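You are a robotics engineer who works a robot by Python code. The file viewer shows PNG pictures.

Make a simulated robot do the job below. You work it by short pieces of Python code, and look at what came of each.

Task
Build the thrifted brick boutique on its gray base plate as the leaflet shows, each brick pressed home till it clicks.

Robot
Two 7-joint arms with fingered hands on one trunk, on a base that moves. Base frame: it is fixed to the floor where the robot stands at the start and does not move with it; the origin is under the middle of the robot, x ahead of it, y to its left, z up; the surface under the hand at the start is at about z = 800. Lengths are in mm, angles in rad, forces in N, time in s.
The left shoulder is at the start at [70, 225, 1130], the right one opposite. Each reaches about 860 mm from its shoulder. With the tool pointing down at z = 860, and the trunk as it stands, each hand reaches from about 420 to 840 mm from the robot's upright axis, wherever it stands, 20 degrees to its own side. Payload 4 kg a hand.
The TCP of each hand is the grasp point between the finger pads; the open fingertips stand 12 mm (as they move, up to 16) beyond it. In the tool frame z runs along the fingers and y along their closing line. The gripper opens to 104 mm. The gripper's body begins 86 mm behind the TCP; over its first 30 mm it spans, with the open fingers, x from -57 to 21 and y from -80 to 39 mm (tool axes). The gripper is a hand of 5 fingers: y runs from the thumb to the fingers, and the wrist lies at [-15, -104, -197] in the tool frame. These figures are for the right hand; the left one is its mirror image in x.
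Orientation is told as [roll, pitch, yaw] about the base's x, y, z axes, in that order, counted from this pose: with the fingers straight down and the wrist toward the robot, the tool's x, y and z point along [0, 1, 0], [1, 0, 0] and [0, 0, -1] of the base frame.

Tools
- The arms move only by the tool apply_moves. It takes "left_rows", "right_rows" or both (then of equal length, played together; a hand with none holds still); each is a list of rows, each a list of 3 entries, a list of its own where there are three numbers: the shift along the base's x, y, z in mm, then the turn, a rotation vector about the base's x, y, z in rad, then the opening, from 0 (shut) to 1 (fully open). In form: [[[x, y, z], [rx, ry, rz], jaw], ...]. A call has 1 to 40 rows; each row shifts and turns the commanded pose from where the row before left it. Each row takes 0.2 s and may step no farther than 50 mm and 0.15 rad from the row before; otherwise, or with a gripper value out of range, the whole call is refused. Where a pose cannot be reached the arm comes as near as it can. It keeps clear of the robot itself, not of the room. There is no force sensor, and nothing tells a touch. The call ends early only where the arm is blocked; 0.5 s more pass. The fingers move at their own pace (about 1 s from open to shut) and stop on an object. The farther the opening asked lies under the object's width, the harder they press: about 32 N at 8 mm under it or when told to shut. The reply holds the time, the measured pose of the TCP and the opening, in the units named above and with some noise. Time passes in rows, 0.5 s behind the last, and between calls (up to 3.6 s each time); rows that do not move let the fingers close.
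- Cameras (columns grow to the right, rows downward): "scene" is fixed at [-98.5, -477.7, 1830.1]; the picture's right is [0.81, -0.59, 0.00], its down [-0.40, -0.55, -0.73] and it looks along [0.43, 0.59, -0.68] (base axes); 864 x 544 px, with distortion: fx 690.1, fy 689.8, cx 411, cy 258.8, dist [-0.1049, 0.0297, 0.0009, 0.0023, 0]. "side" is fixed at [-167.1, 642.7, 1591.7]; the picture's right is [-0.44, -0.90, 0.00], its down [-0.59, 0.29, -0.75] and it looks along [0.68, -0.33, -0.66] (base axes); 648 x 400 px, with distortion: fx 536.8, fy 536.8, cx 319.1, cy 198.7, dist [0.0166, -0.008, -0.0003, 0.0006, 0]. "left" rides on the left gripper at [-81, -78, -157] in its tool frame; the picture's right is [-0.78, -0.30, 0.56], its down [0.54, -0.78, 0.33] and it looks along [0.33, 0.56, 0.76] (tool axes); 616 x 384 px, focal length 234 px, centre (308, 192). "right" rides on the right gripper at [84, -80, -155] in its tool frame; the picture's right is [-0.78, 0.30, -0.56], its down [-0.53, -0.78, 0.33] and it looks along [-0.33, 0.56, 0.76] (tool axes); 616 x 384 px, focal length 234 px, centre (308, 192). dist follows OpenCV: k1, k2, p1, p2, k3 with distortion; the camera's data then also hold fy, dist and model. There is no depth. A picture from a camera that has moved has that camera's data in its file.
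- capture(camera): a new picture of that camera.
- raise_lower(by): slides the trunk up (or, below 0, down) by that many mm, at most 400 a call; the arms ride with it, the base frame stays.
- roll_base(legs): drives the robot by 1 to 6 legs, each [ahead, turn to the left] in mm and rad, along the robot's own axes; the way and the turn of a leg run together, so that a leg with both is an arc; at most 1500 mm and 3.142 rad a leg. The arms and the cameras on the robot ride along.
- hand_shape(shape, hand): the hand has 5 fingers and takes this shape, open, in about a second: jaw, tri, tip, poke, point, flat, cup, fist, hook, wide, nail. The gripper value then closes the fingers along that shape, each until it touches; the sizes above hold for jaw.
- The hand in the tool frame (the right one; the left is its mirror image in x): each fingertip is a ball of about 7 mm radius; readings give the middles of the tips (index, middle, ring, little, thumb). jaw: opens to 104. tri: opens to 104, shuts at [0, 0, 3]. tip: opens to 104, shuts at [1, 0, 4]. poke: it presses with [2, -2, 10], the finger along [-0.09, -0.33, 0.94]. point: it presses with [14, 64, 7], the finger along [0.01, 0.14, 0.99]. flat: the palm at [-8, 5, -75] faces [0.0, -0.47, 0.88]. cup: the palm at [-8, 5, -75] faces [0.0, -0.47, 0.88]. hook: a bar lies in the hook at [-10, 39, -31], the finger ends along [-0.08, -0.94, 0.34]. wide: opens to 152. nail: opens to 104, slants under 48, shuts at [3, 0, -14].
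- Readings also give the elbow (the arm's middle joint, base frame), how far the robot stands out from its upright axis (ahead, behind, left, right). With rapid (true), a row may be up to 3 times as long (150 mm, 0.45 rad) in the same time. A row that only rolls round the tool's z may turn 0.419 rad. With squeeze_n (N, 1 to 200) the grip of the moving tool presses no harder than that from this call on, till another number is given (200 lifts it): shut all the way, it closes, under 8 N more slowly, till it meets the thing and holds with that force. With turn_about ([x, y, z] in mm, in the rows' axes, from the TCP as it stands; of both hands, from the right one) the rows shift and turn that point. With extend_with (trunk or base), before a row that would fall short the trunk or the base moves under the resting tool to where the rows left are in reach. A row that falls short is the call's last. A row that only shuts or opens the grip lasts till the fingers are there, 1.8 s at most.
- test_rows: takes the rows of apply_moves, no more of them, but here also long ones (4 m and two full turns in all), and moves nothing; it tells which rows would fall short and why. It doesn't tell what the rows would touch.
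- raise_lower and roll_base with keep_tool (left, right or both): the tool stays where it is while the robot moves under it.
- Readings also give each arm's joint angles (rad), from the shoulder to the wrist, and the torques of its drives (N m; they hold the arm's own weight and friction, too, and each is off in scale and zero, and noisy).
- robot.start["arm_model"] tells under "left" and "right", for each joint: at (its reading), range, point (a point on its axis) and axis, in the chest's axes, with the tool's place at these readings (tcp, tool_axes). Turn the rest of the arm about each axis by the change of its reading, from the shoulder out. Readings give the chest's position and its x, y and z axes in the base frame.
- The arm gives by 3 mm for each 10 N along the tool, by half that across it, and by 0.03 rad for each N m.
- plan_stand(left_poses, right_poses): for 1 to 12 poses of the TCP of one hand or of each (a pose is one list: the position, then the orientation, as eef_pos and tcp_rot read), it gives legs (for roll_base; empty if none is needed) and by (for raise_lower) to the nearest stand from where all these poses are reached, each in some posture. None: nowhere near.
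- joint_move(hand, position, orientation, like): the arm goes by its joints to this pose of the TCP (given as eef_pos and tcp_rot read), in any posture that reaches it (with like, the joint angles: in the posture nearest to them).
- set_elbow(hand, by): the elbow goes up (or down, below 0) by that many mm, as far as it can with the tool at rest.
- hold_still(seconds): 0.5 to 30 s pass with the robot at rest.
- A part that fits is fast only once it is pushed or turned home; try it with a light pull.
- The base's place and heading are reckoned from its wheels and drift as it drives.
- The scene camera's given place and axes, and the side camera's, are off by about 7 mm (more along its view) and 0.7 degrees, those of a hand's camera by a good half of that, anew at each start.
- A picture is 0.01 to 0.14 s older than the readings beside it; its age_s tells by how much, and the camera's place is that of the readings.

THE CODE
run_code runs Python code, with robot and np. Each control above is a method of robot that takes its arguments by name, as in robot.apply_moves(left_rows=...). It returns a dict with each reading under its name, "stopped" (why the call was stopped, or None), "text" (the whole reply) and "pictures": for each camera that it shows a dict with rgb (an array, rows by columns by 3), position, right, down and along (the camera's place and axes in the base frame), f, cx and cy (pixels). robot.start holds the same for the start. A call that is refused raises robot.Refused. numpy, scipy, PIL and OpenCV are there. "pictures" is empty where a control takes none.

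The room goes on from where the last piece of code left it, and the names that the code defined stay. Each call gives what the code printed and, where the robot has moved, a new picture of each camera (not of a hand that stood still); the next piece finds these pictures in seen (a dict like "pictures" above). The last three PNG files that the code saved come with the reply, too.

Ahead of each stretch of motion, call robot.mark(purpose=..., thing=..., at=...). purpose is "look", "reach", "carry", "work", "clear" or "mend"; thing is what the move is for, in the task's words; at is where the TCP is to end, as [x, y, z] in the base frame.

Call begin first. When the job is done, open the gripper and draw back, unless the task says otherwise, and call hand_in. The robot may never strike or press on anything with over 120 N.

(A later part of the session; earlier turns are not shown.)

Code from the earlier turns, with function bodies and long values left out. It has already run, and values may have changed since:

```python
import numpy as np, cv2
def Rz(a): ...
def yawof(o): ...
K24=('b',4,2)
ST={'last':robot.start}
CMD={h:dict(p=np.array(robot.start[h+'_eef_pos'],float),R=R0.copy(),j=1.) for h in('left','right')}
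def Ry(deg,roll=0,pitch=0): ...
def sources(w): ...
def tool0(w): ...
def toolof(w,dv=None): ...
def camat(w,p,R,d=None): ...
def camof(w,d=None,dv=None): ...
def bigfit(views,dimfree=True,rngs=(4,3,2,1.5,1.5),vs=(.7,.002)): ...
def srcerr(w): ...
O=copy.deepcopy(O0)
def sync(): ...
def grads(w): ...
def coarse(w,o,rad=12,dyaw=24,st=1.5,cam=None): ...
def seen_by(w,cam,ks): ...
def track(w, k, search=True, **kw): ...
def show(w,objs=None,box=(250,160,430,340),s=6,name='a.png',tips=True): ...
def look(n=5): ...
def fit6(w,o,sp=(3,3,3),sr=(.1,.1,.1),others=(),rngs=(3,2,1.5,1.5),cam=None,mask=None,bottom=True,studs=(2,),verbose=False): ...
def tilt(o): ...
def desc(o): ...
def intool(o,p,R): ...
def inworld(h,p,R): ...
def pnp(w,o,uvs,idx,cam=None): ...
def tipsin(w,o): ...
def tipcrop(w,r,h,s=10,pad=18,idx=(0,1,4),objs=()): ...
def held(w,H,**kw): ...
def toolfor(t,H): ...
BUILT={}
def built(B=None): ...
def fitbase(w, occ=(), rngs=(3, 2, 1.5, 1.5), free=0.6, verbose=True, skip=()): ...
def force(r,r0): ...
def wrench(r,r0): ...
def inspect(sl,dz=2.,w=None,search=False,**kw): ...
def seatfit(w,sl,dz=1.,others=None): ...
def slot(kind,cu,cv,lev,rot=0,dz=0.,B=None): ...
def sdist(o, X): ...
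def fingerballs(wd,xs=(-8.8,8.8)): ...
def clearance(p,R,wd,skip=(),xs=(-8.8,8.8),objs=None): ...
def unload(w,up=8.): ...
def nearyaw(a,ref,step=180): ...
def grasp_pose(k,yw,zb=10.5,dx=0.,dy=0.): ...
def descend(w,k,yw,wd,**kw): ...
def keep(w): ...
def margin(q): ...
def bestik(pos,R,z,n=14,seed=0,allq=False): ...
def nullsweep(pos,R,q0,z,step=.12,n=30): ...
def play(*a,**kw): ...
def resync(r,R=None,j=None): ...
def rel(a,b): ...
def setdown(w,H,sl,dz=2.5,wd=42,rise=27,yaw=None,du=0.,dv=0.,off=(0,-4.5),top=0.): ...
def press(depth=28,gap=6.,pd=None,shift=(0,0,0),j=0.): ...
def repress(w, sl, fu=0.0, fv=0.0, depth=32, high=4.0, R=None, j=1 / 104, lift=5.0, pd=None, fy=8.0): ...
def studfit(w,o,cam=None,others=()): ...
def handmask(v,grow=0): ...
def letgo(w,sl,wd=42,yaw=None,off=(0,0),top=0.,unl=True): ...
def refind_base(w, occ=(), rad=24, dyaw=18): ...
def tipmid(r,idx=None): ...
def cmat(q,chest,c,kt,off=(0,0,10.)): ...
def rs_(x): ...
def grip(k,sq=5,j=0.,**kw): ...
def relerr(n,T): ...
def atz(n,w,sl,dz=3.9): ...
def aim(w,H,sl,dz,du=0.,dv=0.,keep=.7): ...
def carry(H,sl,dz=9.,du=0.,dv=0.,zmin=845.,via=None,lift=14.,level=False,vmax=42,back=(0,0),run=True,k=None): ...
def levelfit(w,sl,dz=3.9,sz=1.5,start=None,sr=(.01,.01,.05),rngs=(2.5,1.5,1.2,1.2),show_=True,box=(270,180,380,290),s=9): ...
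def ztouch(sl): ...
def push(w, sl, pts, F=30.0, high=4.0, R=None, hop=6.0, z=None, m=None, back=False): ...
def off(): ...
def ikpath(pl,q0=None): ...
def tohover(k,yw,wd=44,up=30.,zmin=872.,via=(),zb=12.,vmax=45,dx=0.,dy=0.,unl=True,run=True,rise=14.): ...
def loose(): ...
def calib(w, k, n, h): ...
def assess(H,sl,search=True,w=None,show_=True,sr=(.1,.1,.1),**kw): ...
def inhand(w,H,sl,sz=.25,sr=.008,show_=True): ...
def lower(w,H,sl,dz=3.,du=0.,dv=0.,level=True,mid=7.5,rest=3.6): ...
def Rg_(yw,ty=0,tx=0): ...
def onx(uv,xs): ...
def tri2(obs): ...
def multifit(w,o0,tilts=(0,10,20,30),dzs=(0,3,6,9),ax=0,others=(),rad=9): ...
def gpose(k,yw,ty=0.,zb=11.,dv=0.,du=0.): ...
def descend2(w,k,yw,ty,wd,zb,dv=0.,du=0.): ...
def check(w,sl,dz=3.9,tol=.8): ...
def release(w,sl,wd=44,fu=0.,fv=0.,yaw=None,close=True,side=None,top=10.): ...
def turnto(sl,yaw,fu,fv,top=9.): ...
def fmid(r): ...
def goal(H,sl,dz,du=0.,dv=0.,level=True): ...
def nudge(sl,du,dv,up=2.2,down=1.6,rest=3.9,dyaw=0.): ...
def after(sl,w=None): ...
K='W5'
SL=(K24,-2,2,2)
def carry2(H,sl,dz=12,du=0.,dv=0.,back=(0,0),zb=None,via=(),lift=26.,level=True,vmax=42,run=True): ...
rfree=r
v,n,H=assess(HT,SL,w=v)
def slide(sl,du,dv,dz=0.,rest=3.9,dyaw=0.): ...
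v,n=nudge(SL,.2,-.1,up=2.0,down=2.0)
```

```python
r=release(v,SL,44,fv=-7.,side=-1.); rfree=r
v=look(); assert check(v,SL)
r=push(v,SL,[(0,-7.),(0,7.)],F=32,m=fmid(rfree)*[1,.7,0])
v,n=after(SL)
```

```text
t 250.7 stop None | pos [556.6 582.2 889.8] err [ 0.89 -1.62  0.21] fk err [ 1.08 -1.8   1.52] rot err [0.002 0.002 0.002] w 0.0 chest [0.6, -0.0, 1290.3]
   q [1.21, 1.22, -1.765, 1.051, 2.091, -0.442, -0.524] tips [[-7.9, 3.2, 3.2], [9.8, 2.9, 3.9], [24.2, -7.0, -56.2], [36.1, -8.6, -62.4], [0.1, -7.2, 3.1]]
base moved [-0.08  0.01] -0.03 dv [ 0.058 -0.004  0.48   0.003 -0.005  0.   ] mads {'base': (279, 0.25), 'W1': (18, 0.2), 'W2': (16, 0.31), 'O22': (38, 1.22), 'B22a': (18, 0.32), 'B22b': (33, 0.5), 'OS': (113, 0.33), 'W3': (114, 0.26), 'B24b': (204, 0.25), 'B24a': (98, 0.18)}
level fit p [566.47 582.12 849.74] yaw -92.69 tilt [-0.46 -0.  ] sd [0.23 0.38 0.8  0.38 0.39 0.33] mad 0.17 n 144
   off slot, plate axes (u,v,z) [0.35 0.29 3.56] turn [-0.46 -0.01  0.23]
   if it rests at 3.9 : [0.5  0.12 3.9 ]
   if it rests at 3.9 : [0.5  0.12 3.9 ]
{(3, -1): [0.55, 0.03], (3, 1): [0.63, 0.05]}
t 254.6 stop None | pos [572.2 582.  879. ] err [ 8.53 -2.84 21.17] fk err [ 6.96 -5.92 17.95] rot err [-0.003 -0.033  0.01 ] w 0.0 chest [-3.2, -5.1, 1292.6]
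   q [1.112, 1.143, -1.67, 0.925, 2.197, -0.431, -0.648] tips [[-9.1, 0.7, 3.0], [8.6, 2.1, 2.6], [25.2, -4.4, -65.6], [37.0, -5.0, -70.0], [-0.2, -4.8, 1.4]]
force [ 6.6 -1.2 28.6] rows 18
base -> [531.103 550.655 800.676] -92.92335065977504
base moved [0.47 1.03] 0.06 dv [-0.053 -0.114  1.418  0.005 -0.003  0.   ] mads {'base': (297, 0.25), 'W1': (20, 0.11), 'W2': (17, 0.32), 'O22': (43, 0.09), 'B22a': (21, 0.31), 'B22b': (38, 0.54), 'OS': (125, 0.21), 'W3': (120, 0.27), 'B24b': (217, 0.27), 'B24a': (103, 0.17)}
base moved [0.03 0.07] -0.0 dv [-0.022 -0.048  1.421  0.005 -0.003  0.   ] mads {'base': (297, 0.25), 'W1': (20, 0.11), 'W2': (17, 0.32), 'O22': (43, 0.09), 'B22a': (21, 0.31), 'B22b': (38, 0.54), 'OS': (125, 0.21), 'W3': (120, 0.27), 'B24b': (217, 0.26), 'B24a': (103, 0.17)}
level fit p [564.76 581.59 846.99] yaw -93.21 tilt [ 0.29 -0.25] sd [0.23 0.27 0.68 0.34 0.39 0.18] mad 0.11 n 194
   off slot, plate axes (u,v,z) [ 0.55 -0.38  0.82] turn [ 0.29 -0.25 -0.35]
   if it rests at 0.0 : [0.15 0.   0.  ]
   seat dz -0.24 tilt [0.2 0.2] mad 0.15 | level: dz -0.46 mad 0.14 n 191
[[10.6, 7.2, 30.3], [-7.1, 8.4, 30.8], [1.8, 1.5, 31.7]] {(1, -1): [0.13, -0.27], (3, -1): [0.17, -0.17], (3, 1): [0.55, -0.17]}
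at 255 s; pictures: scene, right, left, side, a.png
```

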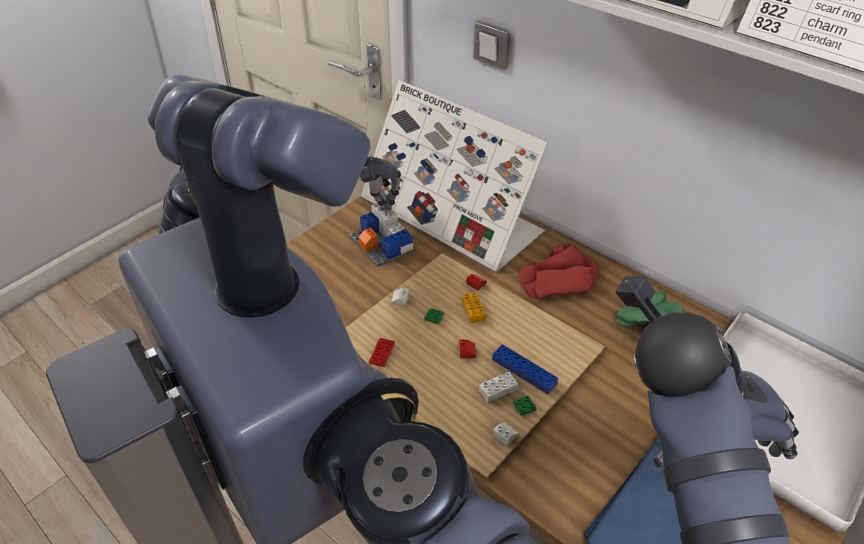

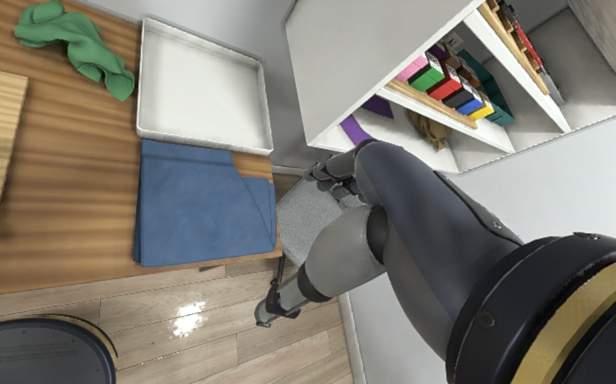

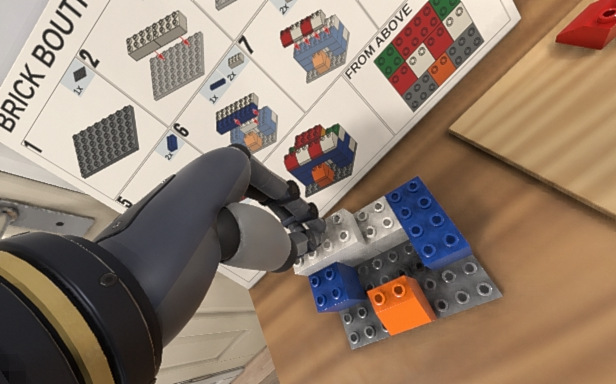

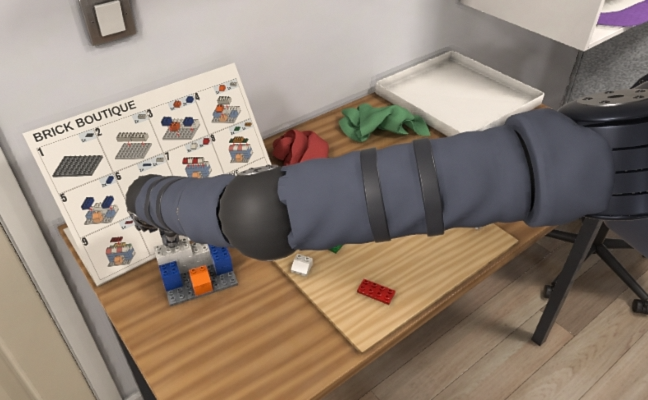

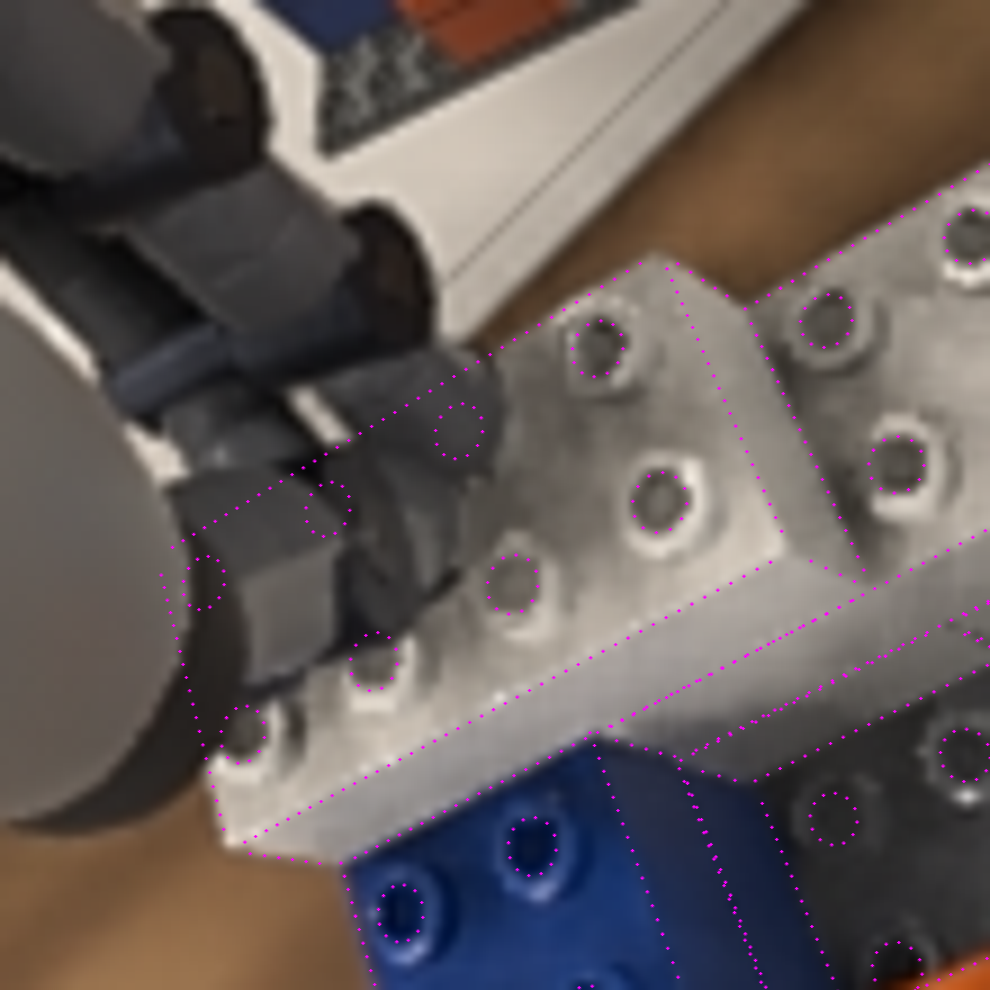

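```python
BUILT[K]=SL; O[K]['on']='plate'
K='W4'
for yw in (80,-100):
    YW=nearyaw(yawof(O[K])+90,yw); pl=tohover(K,YW,zmin=870,zb=11.,run=False,up=27,via=[((500,380,885),Ry(-3+(yw+3)*.45),None)]); g,R=grasp_pose(K,YW,zb=11); print(YW,ikpath(pl+[(g,R,0)]))
    print([ (round(margin(q),2),q.round(2).tolist()) for q in nullsweep(g+[0,0,27],R,ikpath(pl)[2],1291)[::3]])
```

```text
rows 19 clear {'G2': 5.3} (True, np.float64(0.06), array([ 1.06,  0.17, -1.68,  1.44,  0.85, -1.93,  2.75]))
every row is in reach
80.0440521932494 (True, np.float64(0.06), array([ 1.03,  0.14, -1.71,  1.37,  0.82, -1.88,  2.74]))
[(np.float64(0.04), [1.61, -0.14, -2.47, 1.45, 1.61, -1.32, 2.96]), (np.float64(0.09), [1.36, 0.07, -2.08, 1.45, 1.24, -1.66, 2.91]), (np.float64(0.07), [1.07, 0.17, -1.68, 1.45, 0.85, -1.94, 2.75])]
rows 21 clear {'G2': 1.1} (True, np.float64(0.67), array([ 1.19,  0.6 , -1.77,  1.49,  1.91, -0.75, -1.15]))
every row is in reach
-99.9559478067506 (True, np.float64(0.67), array([ 1.14,  0.57, -1.77,  1.42,  1.92, -0.73, -1.21]))
[(np.float64(0.01), [1.59, 0.38, -2.45, 1.49, 2.85, -0.44, -1.71]), (np.float64(0.39), [1.44, 0.51, -2.17, 1.49, 2.34, -0.54, -1.36]), (np.float64(0.79), [1.19, 0.6, -1.77, 1.49, 1.91, -0.75, -1.14]), (np.float64(0.98), [0.88, 0.59, -1.29, 1.49, 1.58, -1.03, -1.08]), (np.float64(0.68), [0.59, 0.45, -0.82, 1.49, 1.29, -1.33, -1.13]), (np.float64(0.38), [0.4, 0.19, -0.39, 1.49, 0.95, -1.63, -1.27]), (np.float64(0.14), [0.34, -0.13, -0.02, 1.49, 0.56, -1.86, -1.52])]
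at 255 s; pictures: scene, side
```

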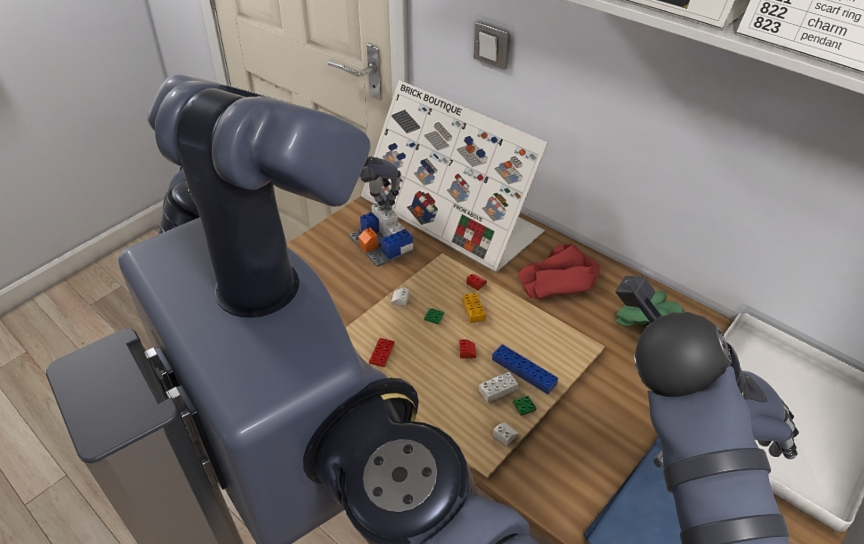

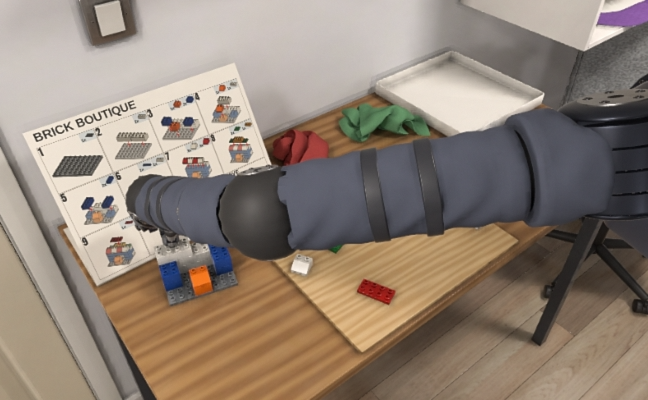

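```python
YW=nearyaw(yawof(O[K])+90,-100)
r=tohover(K,YW,wd=42,zmin=872,zb=12.5,up=28,via=[((510,400,892),Ry(-35),None)])
v=look(); track(v,K); show(v,loose(),box=(220,130,420,330),s=5)
```

```text
rows 21 clear {'G2': 2.8} (True, np.float64(0.67), array([ 1.2 ,  0.6 , -1.78,  1.5 ,  1.92, -0.75, -1.15]))
every row is in reach
t 259.0 stop None | pos [466.8  69.9 854.6] err [-0.83 -1.18  0.05] fk err [-1.   -1.62  0.24] rot err [0.003 0.005 0.008] w 42.1 chest [-0.4, -0.9, 1289.5]
   q [1.227, 0.6, -1.813, 1.508, 1.936, -0.731, -1.133] tips [[-9.2, 28.2, 4.2], [9.3, 28.6, 3.8], [24.7, -6.6, -54.8], [35.6, -9.5, -61.7], [-0.3, -29.5, 3.2]]
n 577 mad 0.186
W4 moved [ 0.06 -0.13] 0.2 now [468.    70.35 810.35] 170.25 dv [-0.269 -0.444  0.031  0.    -0.001 -0.   ]
  mads {'B28': 0.16, 'G2': 0.21, 'RS1': 0.25, 'WS2': 0.14, 'W4': 0.21}
at 259 s; pictures: scene, right, left, side, a.png
```

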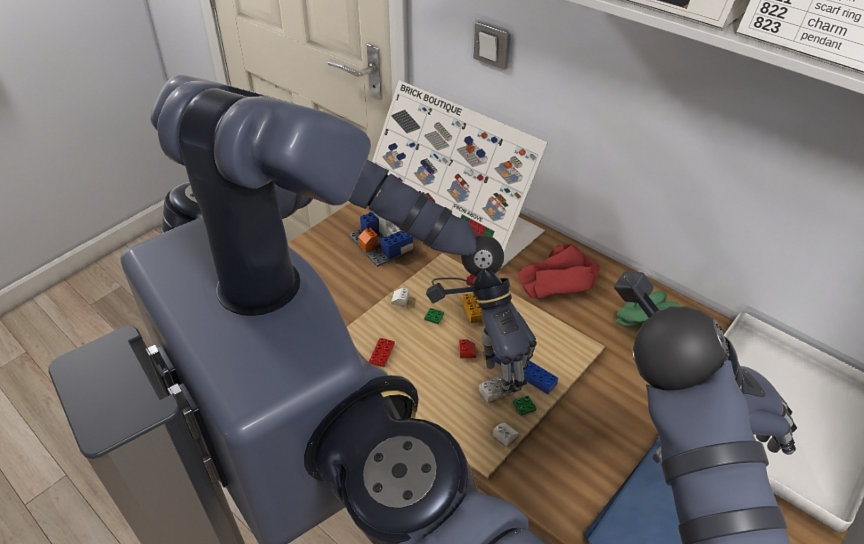

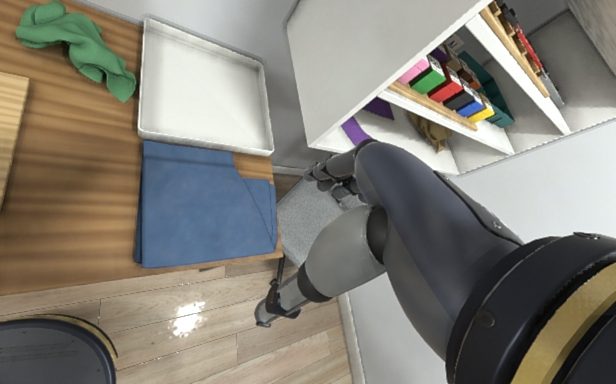

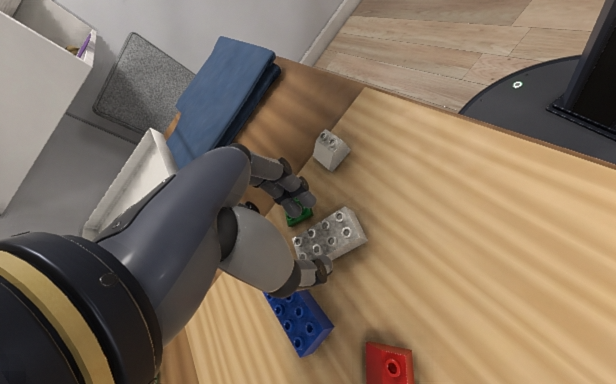

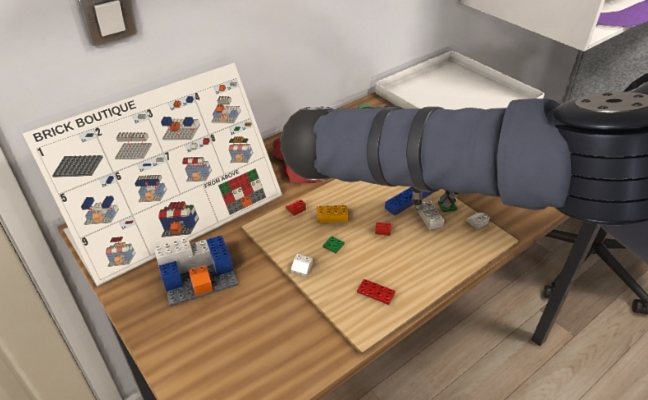

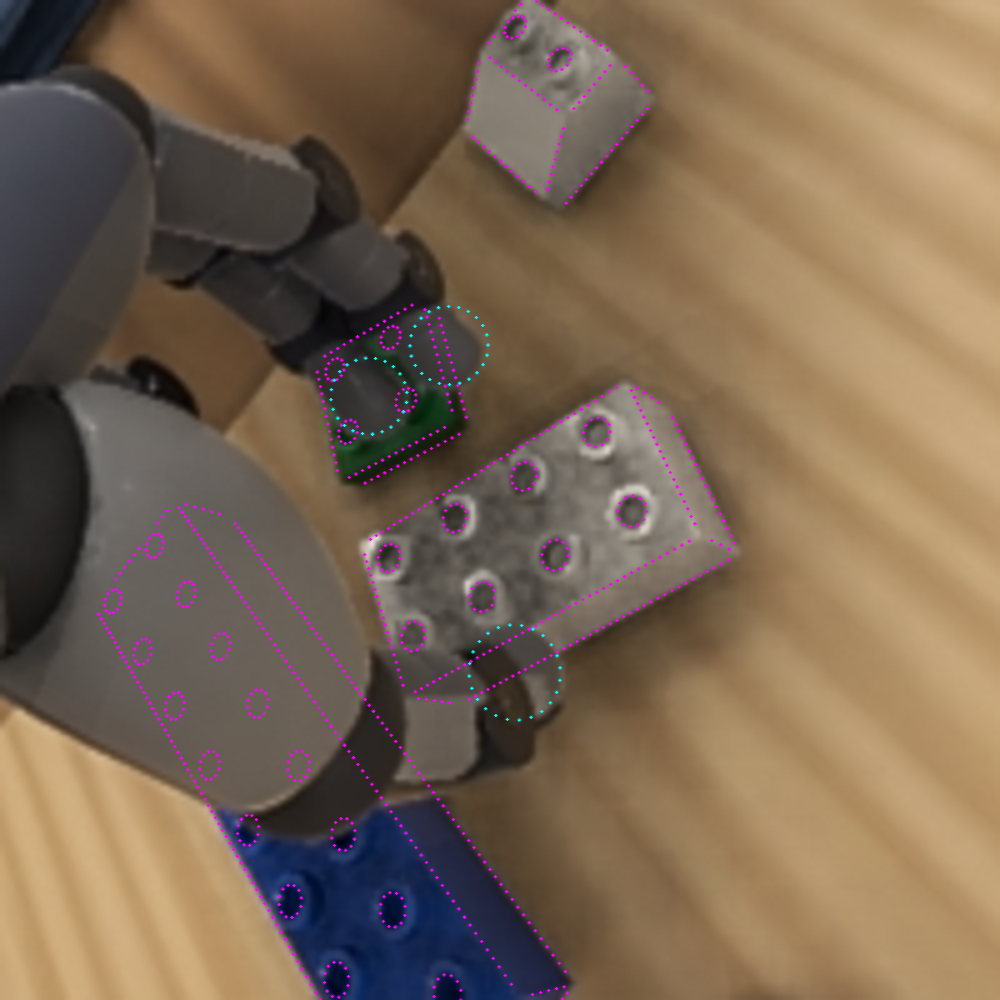

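```python
YW=nearyaw(yawof(O[K])+90,-100)
r=descend(v,K,YW,42,zb=12.,dy=-.5)
v=look(); p0=O[K]['p'].copy(); track(v,K,rad=4.5,dyaw=9); tp=np.array(tipsin(v,O[K])); print(tp)
assert np.linalg.norm(O[K]['p']-p0)<1.5 and abs(tp[2,0])<2.5 and abs(tp[0,1]+tp[2,1])<5
v,n,H=grip(K); H0=H; H=calib(v,K,n,H); HT=H
```

```text
clear {'G2': 2.6}
t 260.3 stop None | pos [469.8  69.1 826.9] err [ 0.75 -2.52  0.78] fk err [ 0.69 -2.04  1.61] rot err [ 0.001 -0.001  0.005] w 42.1 chest [0.0, -0.5, 1292.5]
   q [1.169, 0.564, -1.812, 1.424, 1.953, -0.709, -1.204] tips [[-9.2, 28.2, 4.2], [9.3, 28.6, 3.8], [24.7, -6.6, -54.8], [35.6, -9.5, -61.7], [-0.3, -29.5, 3.2]]
n 535 mad 0.18
W4 moved [-0.1  -0.01] -0.15 now [467.9   70.33 810.35] 170.1 dv [-0.891 -0.213 -0.07   0.    -0.001 -0.   ]
  mads {'B28': 0.16, 'G2': 0.16, 'RS1': 0.17, 'WS2': 0.19, 'W4': 0.2}
[[  8.6  29.4  12.5]
 [ -9.9  29.6  12.9]
 [  0.1 -28.4  13.6]]
t 261.4 stop None | pos [469.5  68.9 827. ] err [ 0.45 -2.72  0.88] fk err [ 0.4  -1.82  1.58] rot err [0.001 0.001 0.005] w 28.8 chest [-0.1, -0.4, 1292.5]
   q [1.169, 0.564, -1.812, 1.424, 1.953, -0.71, -1.204] tips [[-9.3, 20.0, 3.4], [8.4, 19.4, 4.3], [24.8, -7.6, -56.9], [36.4, -7.9, -63.4], [0.4, -23.3, 2.8]]
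held p [468.29  72.47 810.71] yaw 171.14 tilt [-0.58  0.53] sd [0.19 0.28 0.48 0.4  0.36 0.29] mad 0.15 n 163
   in tool [-0.1  -3.35 16.47] tips in brick [[9.3, 23.1, 13.4], [-8.4, 22.7, 12.3], [-0.9, -20.0, 13.5]]
n 499 mad 0.177
W4 moved [ 0.03 -0.48] -0.33 now [468.31  71.99 810.35] 170.81 dv [-0.795 -0.274  0.098 -0.    -0.001 -0.   ]
  mads {'B28': 0.16, 'G2': 0.39, 'RS1': 0.19, 'WS2': 0.14, 'W4': 0.21}
in tool [-0.11 -2.93 16.99] bias [0.   0.44 0.56]
at 261 s; pictures: scene, left, side, a.png
```

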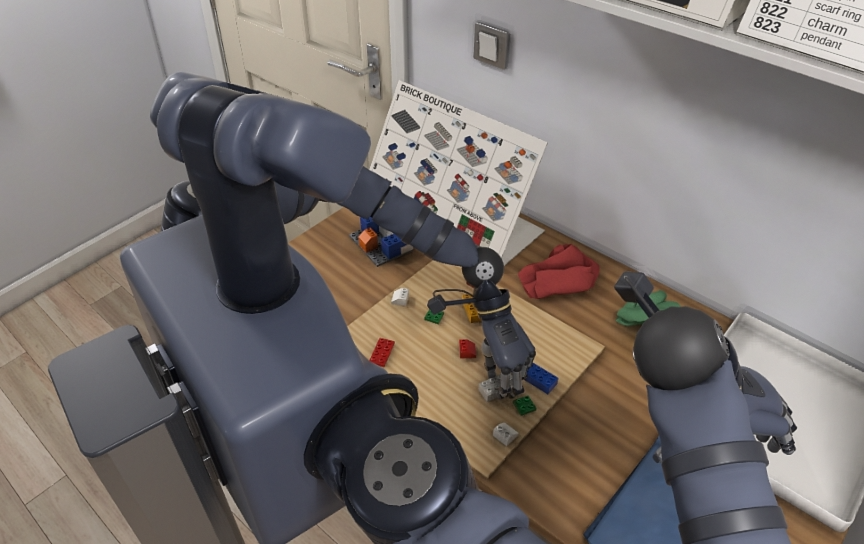

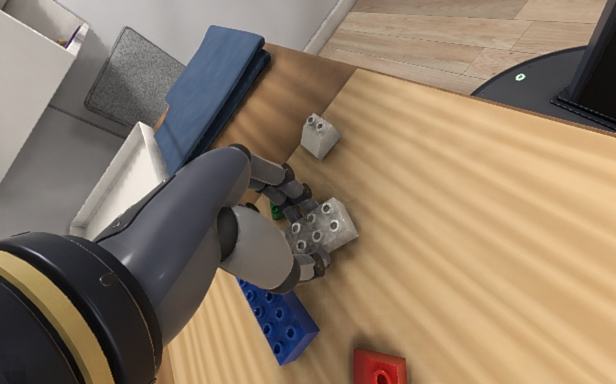

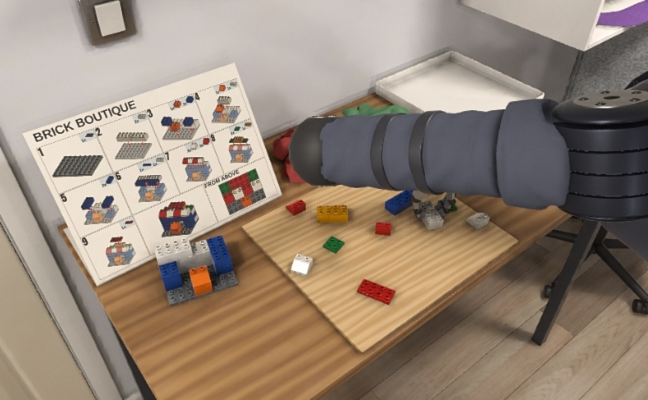

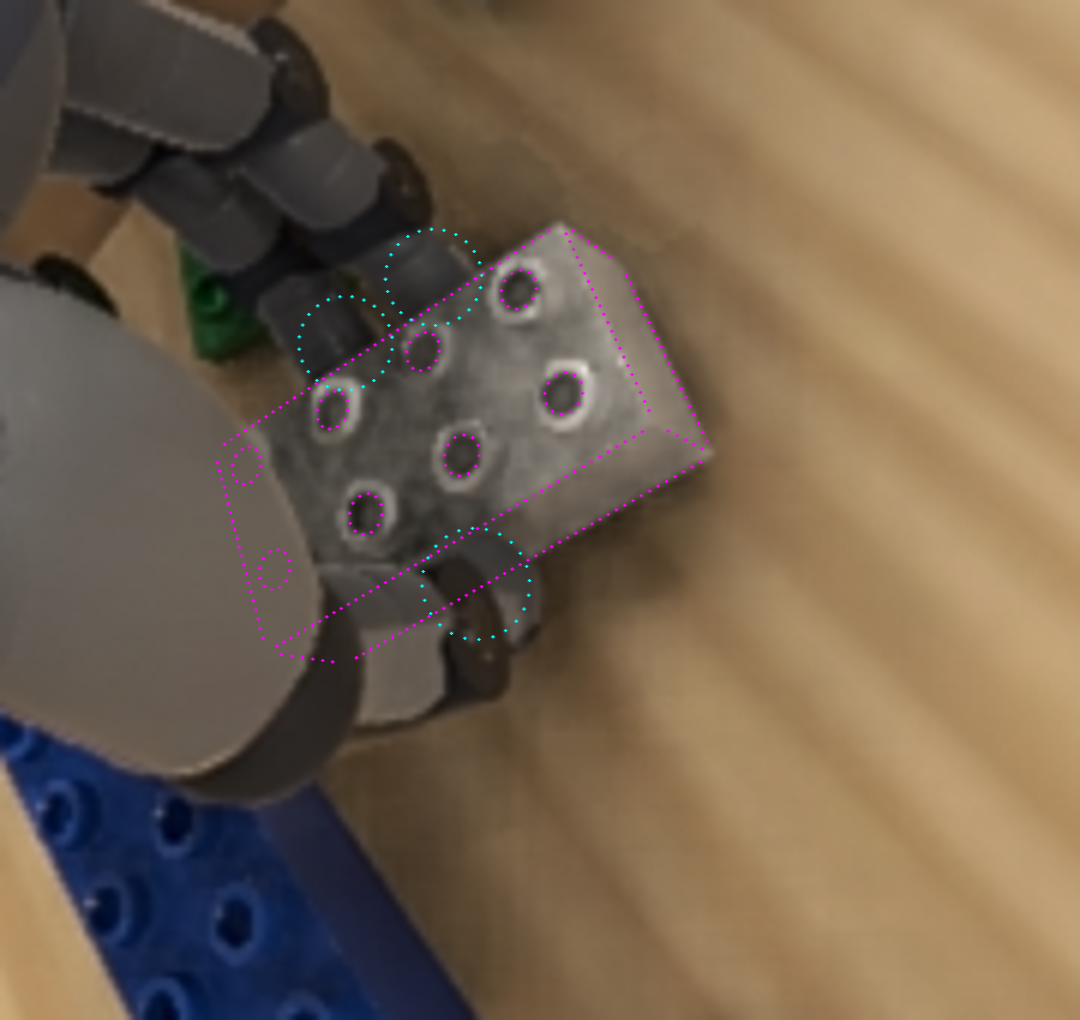

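```python
ST['bias']=np.array([.05,.2,.35]); SL=(K24,2,2,2)
r=carry2(HT,SL,dz=12,du=4,back=(5,0),zb=868); rfree=r
v=look(); refind_base(v,rad=4.5,dyaw=3); v,n,H=assess(HT,SL,w=v)
```

```text
22 (True, np.float64(0.51), array([ 1.28,  1.19, -1.91,  1.23,  1.72, -0.32, -0.06])) yaw [ 0.   0.  -3.2] every row is in reach
t 266.1 stop None | pos [564.7 513.3 876.2] err [ 0.29 -1.44  1.33] fk err [-0.63 -2.33  1.67] rot err [ 0.002 -0.001  0.004] w 28.5 chest [-0.1, -0.3, 1289.6]
   q [1.279, 1.197, -1.883, 1.253, 1.662, -0.337, -0.01] tips [[-9.3, 20.0, 3.4], [8.4, 19.4, 4.3], [25.4, -4.6, -63.2], [37.0, -5.9, -68.9], [-1.2, -24.7, 2.8]]
base -> [531.608 551.751 800.676] -92.86116987981868
base moved [ 0.35 -0.05] -0.0 dv [-0.244  0.035  0.138  0.003 -0.002  0.   ] mads {'base': (239, 0.21), 'W1': (19, 0.26), 'O22': (41, 0.34), 'B22a': (37, 0.46), 'B22b': (29, 0.5), 'OS': (107, 0.18), 'B24b': (107, 0.29), 'B24a': (89, 0.16), 'W5': (26, 0.27)}
held p [560.49 511.15 859.78] yaw -90.59 tilt [-0.56 -2.24] sd [0.19 0.29 0.45 0.37 0.36 0.25] mad 0.12 n 161
   in tool [-1.1  -3.51 16.68] tips in brick [[9.7, 23.0, 13.2], [-8.0, 23.1, 13.0], [-0.2, -21.3, 13.6]]
   off slot, plate axes (u,v,z) [ 7.08 -1.48 13.6 ] turn [-0.51 -2.25  2.26]
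   tool err [-0.4  -2.75  1.6 ] [ 0.004 -0.003  0.003]
at 266 s; pictures: scene, left, side, a.png
```

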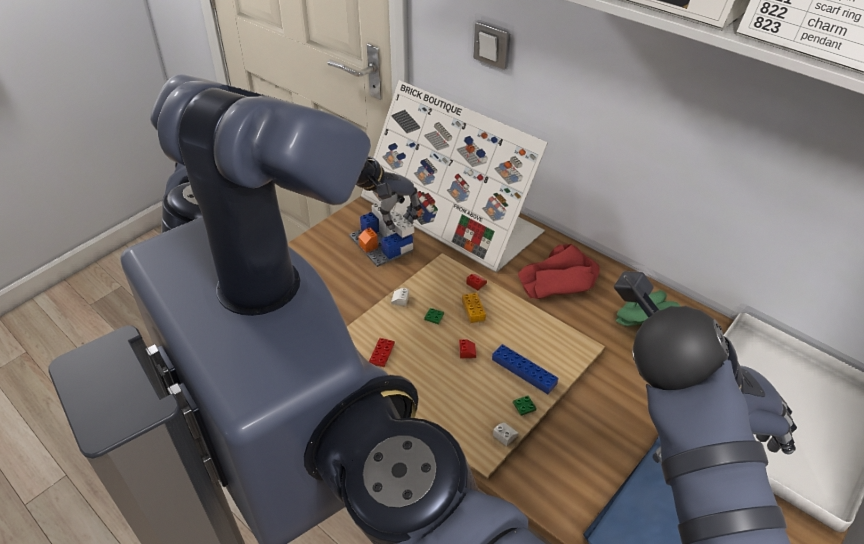

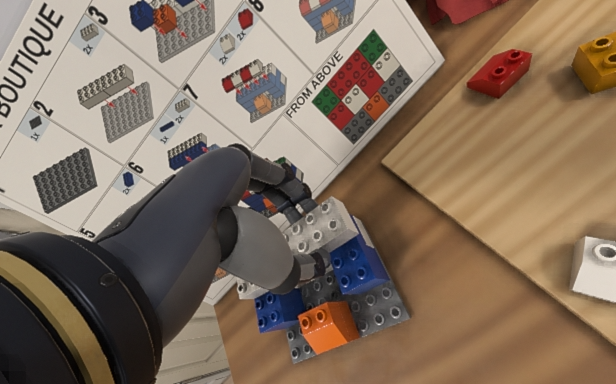

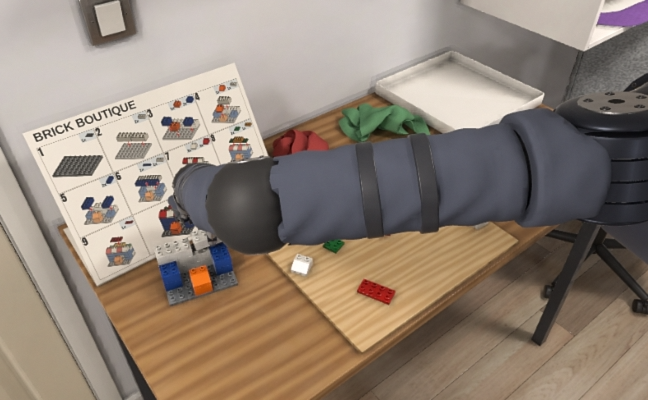

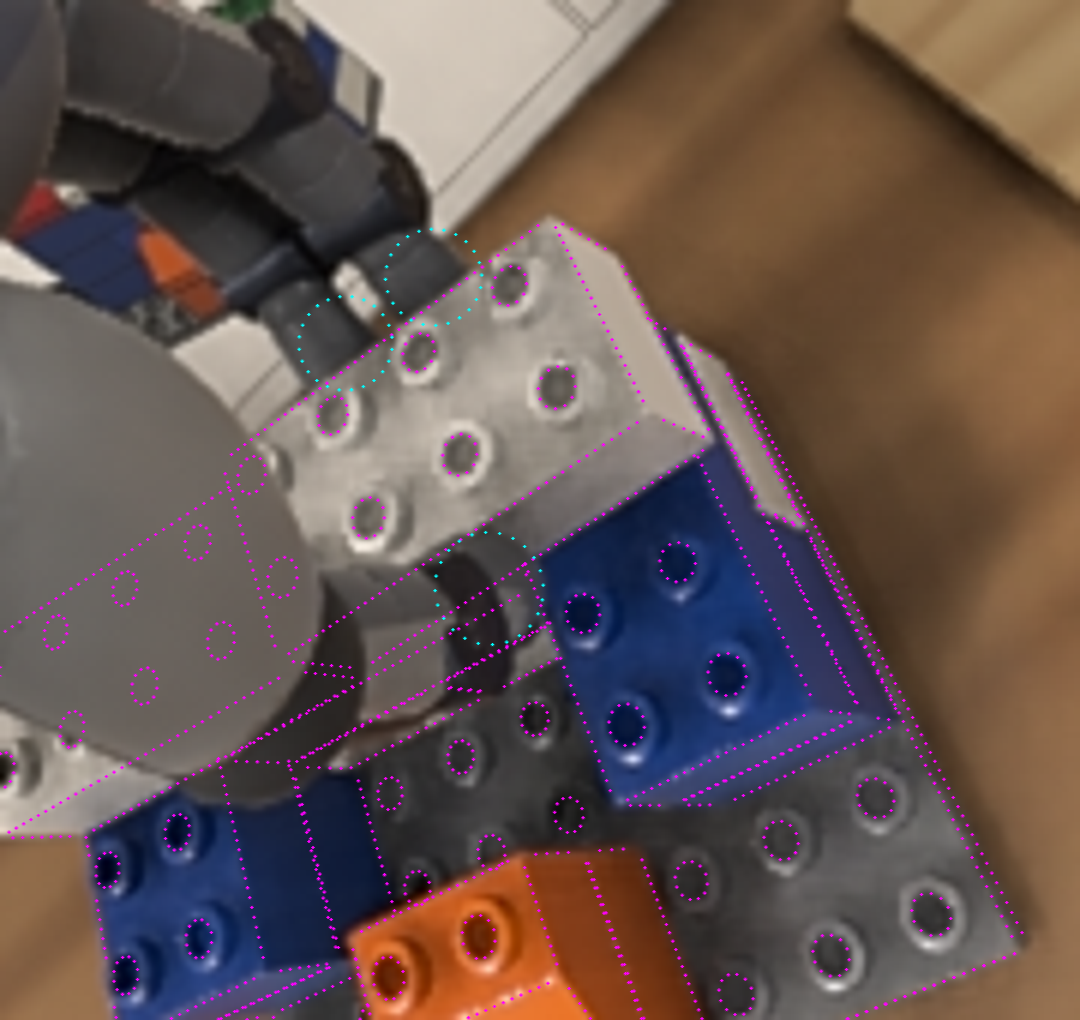

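```python
v,n,H2=lower(v,H,SL,dz=3.0,du=.4,mid=8,rest=3.9,level=False); print(studfit(v,slot(*SL,dz=3.9),others=built()))
```

```text
t 267.3 stop None | pos [565.9 519.2 866.3] err [-0.15 -1.36  1.98] fk err [-0.06 -1.96  2.17] rot err [ 0.    -0.005 -0.   ] w 28.4 chest [-0.5, -0.6, 1289.6]
   q [1.239, 1.178, -1.862, 1.213, 1.7, -0.309, -0.112] tips [[-9.3, 20.0, 3.4], [9.1, 17.7, 4.2], [25.4, -4.6, -63.2], [37.0, -5.9, -68.9], [-1.2, -24.7, 2.8]]
force [-1.7 -1.4  3.7]
base moved [0.02 0.12] 0.1 dv [-0.015 -0.083  0.149  0.003 -0.001 -0.   ] mads {'base': (235, 0.19), 'W1': (22, 0.4), 'O22': (45, 0.35), 'B22a': (42, 0.49), 'B22b': (35, 0.45), 'OS': (114, 0.3), 'B24b': (126, 0.4), 'B24a': (92, 0.16), 'W5': (32, 0.27)}
level fit p [562.11 518.06 850.39] yaw -92.96 tilt [-0.09 -0.48] sd [0.2  0.28 0.45 0.31 0.32 0.25] mad 0.12 n 159
   off slot, plate axes (u,v,z) [ 0.26 -0.28  4.22] turn [-0.09 -0.48 -0.2 ]
   if it rests at 3.9 : [ 0.09 -0.11  3.9 ]
in tool [-1.24 -3.87 16.17]
{(1, -1): [-0.08, -0.04], (3, -1): [-0.12, -0.06]}
at 267 s; pictures: scene, left, side, a.png
```

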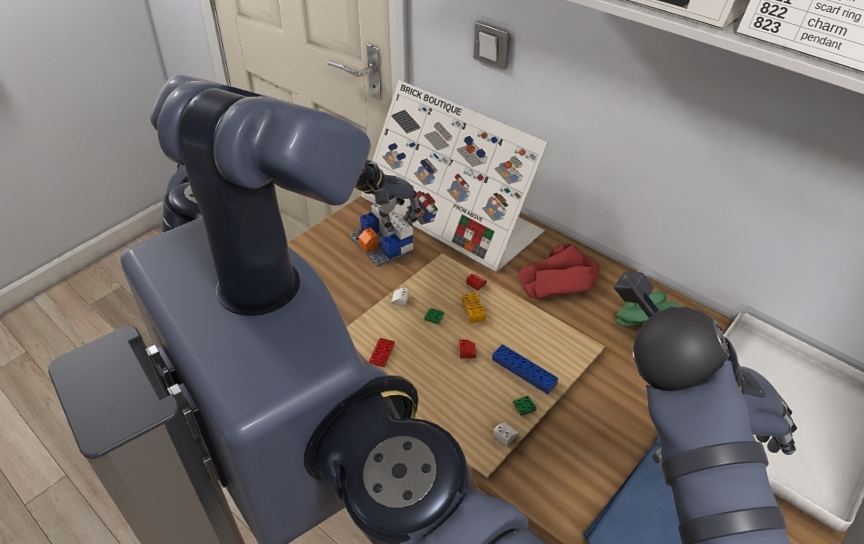

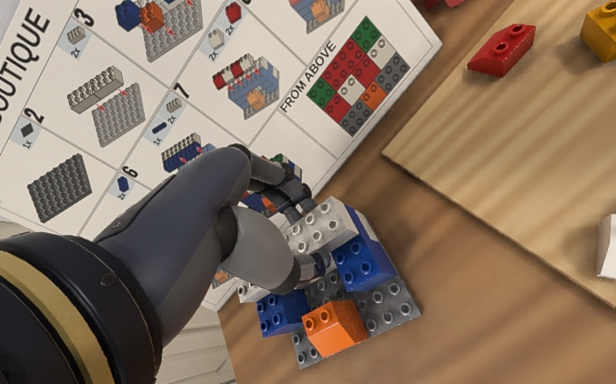

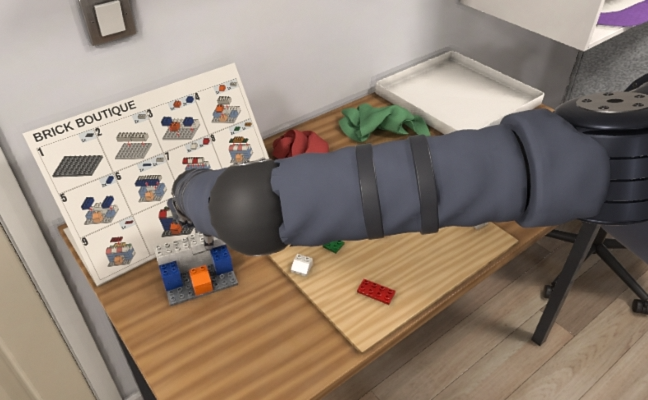

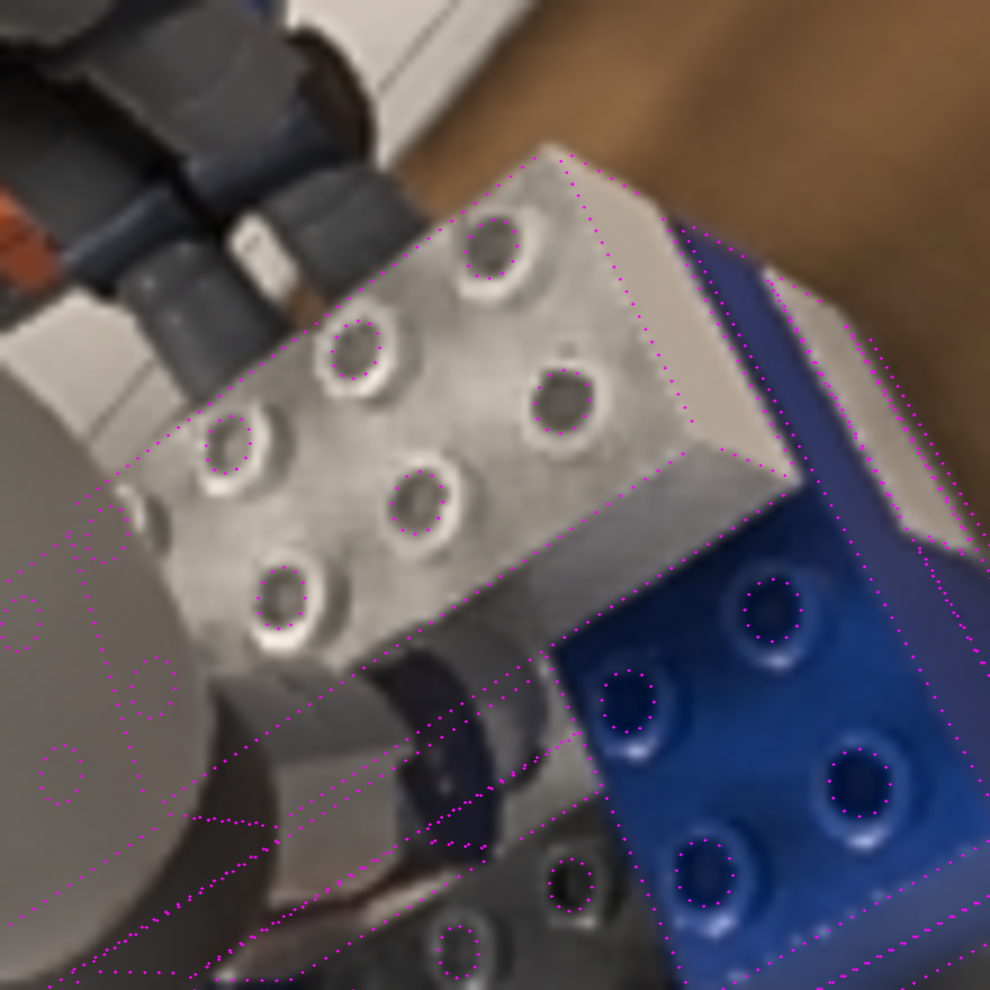

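```python
r=release(v,SL,46,fv=-7.,side=-2.5); rfree=r
v=look(); assert check(v,SL)
r=push(v,SL,[(-.7,-7.),(-.7,7.)],F=32,m=fmid(rfree)*[1,.7,0])
v,n=after(SL)
```

```text
t 271.8 stop None | pos [553.4 518.4 890.7] err [ 0.44 -1.59  1.11] fk err [-0.03 -2.63  1.11] rot err [ 0.003 -0.005  0.   ] w 0.0 chest [-0.1, -0.3, 1289.6]
   q [1.297, 1.255, -1.869, 1.318, 1.604, -0.358, 0.033] tips [[-8.8, 2.3, 4.0], [8.1, 3.1, 4.2], [25.0, -7.1, -56.6], [36.1, -8.1, -62.5], [0.1, -7.4, 3.1]]
base moved [0.46 0.2 ] -0.0 dv [-0.321 -0.136 -0.352  0.002 -0.     0.   ] mads {'base': (239, 0.18), 'W1': (29, 0.23), 'W2': (14, 0.25), 'O22': (37, 0.57), 'B22a': (34, 0.67), 'B22b': (30, 0.55), 'OS': (101, 0.26), 'W3': (10, 0.55), 'B24b': (118, 0.27), 'B24a': (75, 0.18), 'W5': (1, 0.06)}
level fit p [562.49 518.27 851.11] yaw -93.08 tilt [-0.46 -0.48] sd [0.25 0.35 0.68 0.39 0.36 0.35] mad 0.28 n 139
   off slot, plate axes (u,v,z) [ 0.25 -0.36  4.94] turn [-0.46 -0.48 -0.32]
   if it rests at 3.9 : [-0.22  0.17  3.9 ]
   if it rests at 3.9 : [-0.22  0.17  3.9 ]
{(3, -1): [-0.11, -0.13], (3, 1): [-0.11, 0.1]}
t 275.7 stop None | pos [569.2 519.1 879.1] err [ 9.08 -4.98 21.27] fk err [ 9.1  -4.74 18.56] rot err [-0.009 -0.035  0.008] w 0.0 chest [-1.9, -3.3, 1292.9]
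   q [1.211, 1.187, -1.81, 1.197, 1.759, -0.311, -0.12] tips [[-7.9, 1.7, 2.8], [9.2, 2.0, 3.5], [24.1, -4.7, -66.2], [37.3, -5.4, -70.9], [0.3, -4.9, 2.5]]
force [ 6.2 -1.6 28.3] rows 18
base -> [532.444 552.016 800.676] -92.76286350470733
base moved [-0.03  0.05] 0.02 dv [ 0.003 -0.006  1.233  0.002 -0.002 -0.   ] mads {'base': (249, 0.2), 'W1': (32, 0.3), 'W2': (15, 0.28), 'O22': (42, 0.3), 'B22a': (39, 0.48), 'B22b': (34, 0.41), 'OS': (110, 0.21), 'W3': (32, 0.22), 'B24b': (127, 0.2), 'B24a': (97, 0.19), 'W5': (49, 0.26)}
base moved [-0.01  0.  ] -0.0 dv [ 0.004 -0.002  1.228  0.002 -0.002 -0.   ] mads {'base': (249, 0.19), 'W1': (32, 0.3), 'W2': (15, 0.28), 'O22': (42, 0.31), 'B22a': (39, 0.48), 'B22b': (34, 0.41), 'OS': (110, 0.21), 'W3': (32, 0.21), 'B24b': (127, 0.19), 'B24a': (97, 0.19), 'W5': (49, 0.25)}
level fit p [562.24 518.09 847.13] yaw -92.48 tilt [-0.4  -0.63] sd [0.2  0.24 0.57 0.32 0.39 0.19] mad 0.12 n 201
   off slot, plate axes (u,v,z) [ 0.51 -0.58  0.96] turn [-0.4  -0.63  0.26]
   if it rests at 0.0 : [ 0.07 -0.14  0.  ]
   seat dz -0.55 tilt [-0.5 -0.7] mad 0.16 | level: dz 0.09 mad 0.22 n 200
[[7.2, 8.6, 30.5], [-9.9, 8.8, 29.7], [-1.0, 2.0, 30.5]] {(1, -1): [-0.02, 0.21], (3, -1): [0.07, 0.27], (3, 1): [0.13, 0.11]}
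at 276 s; pictures: scene, right, left, side, a.png
```

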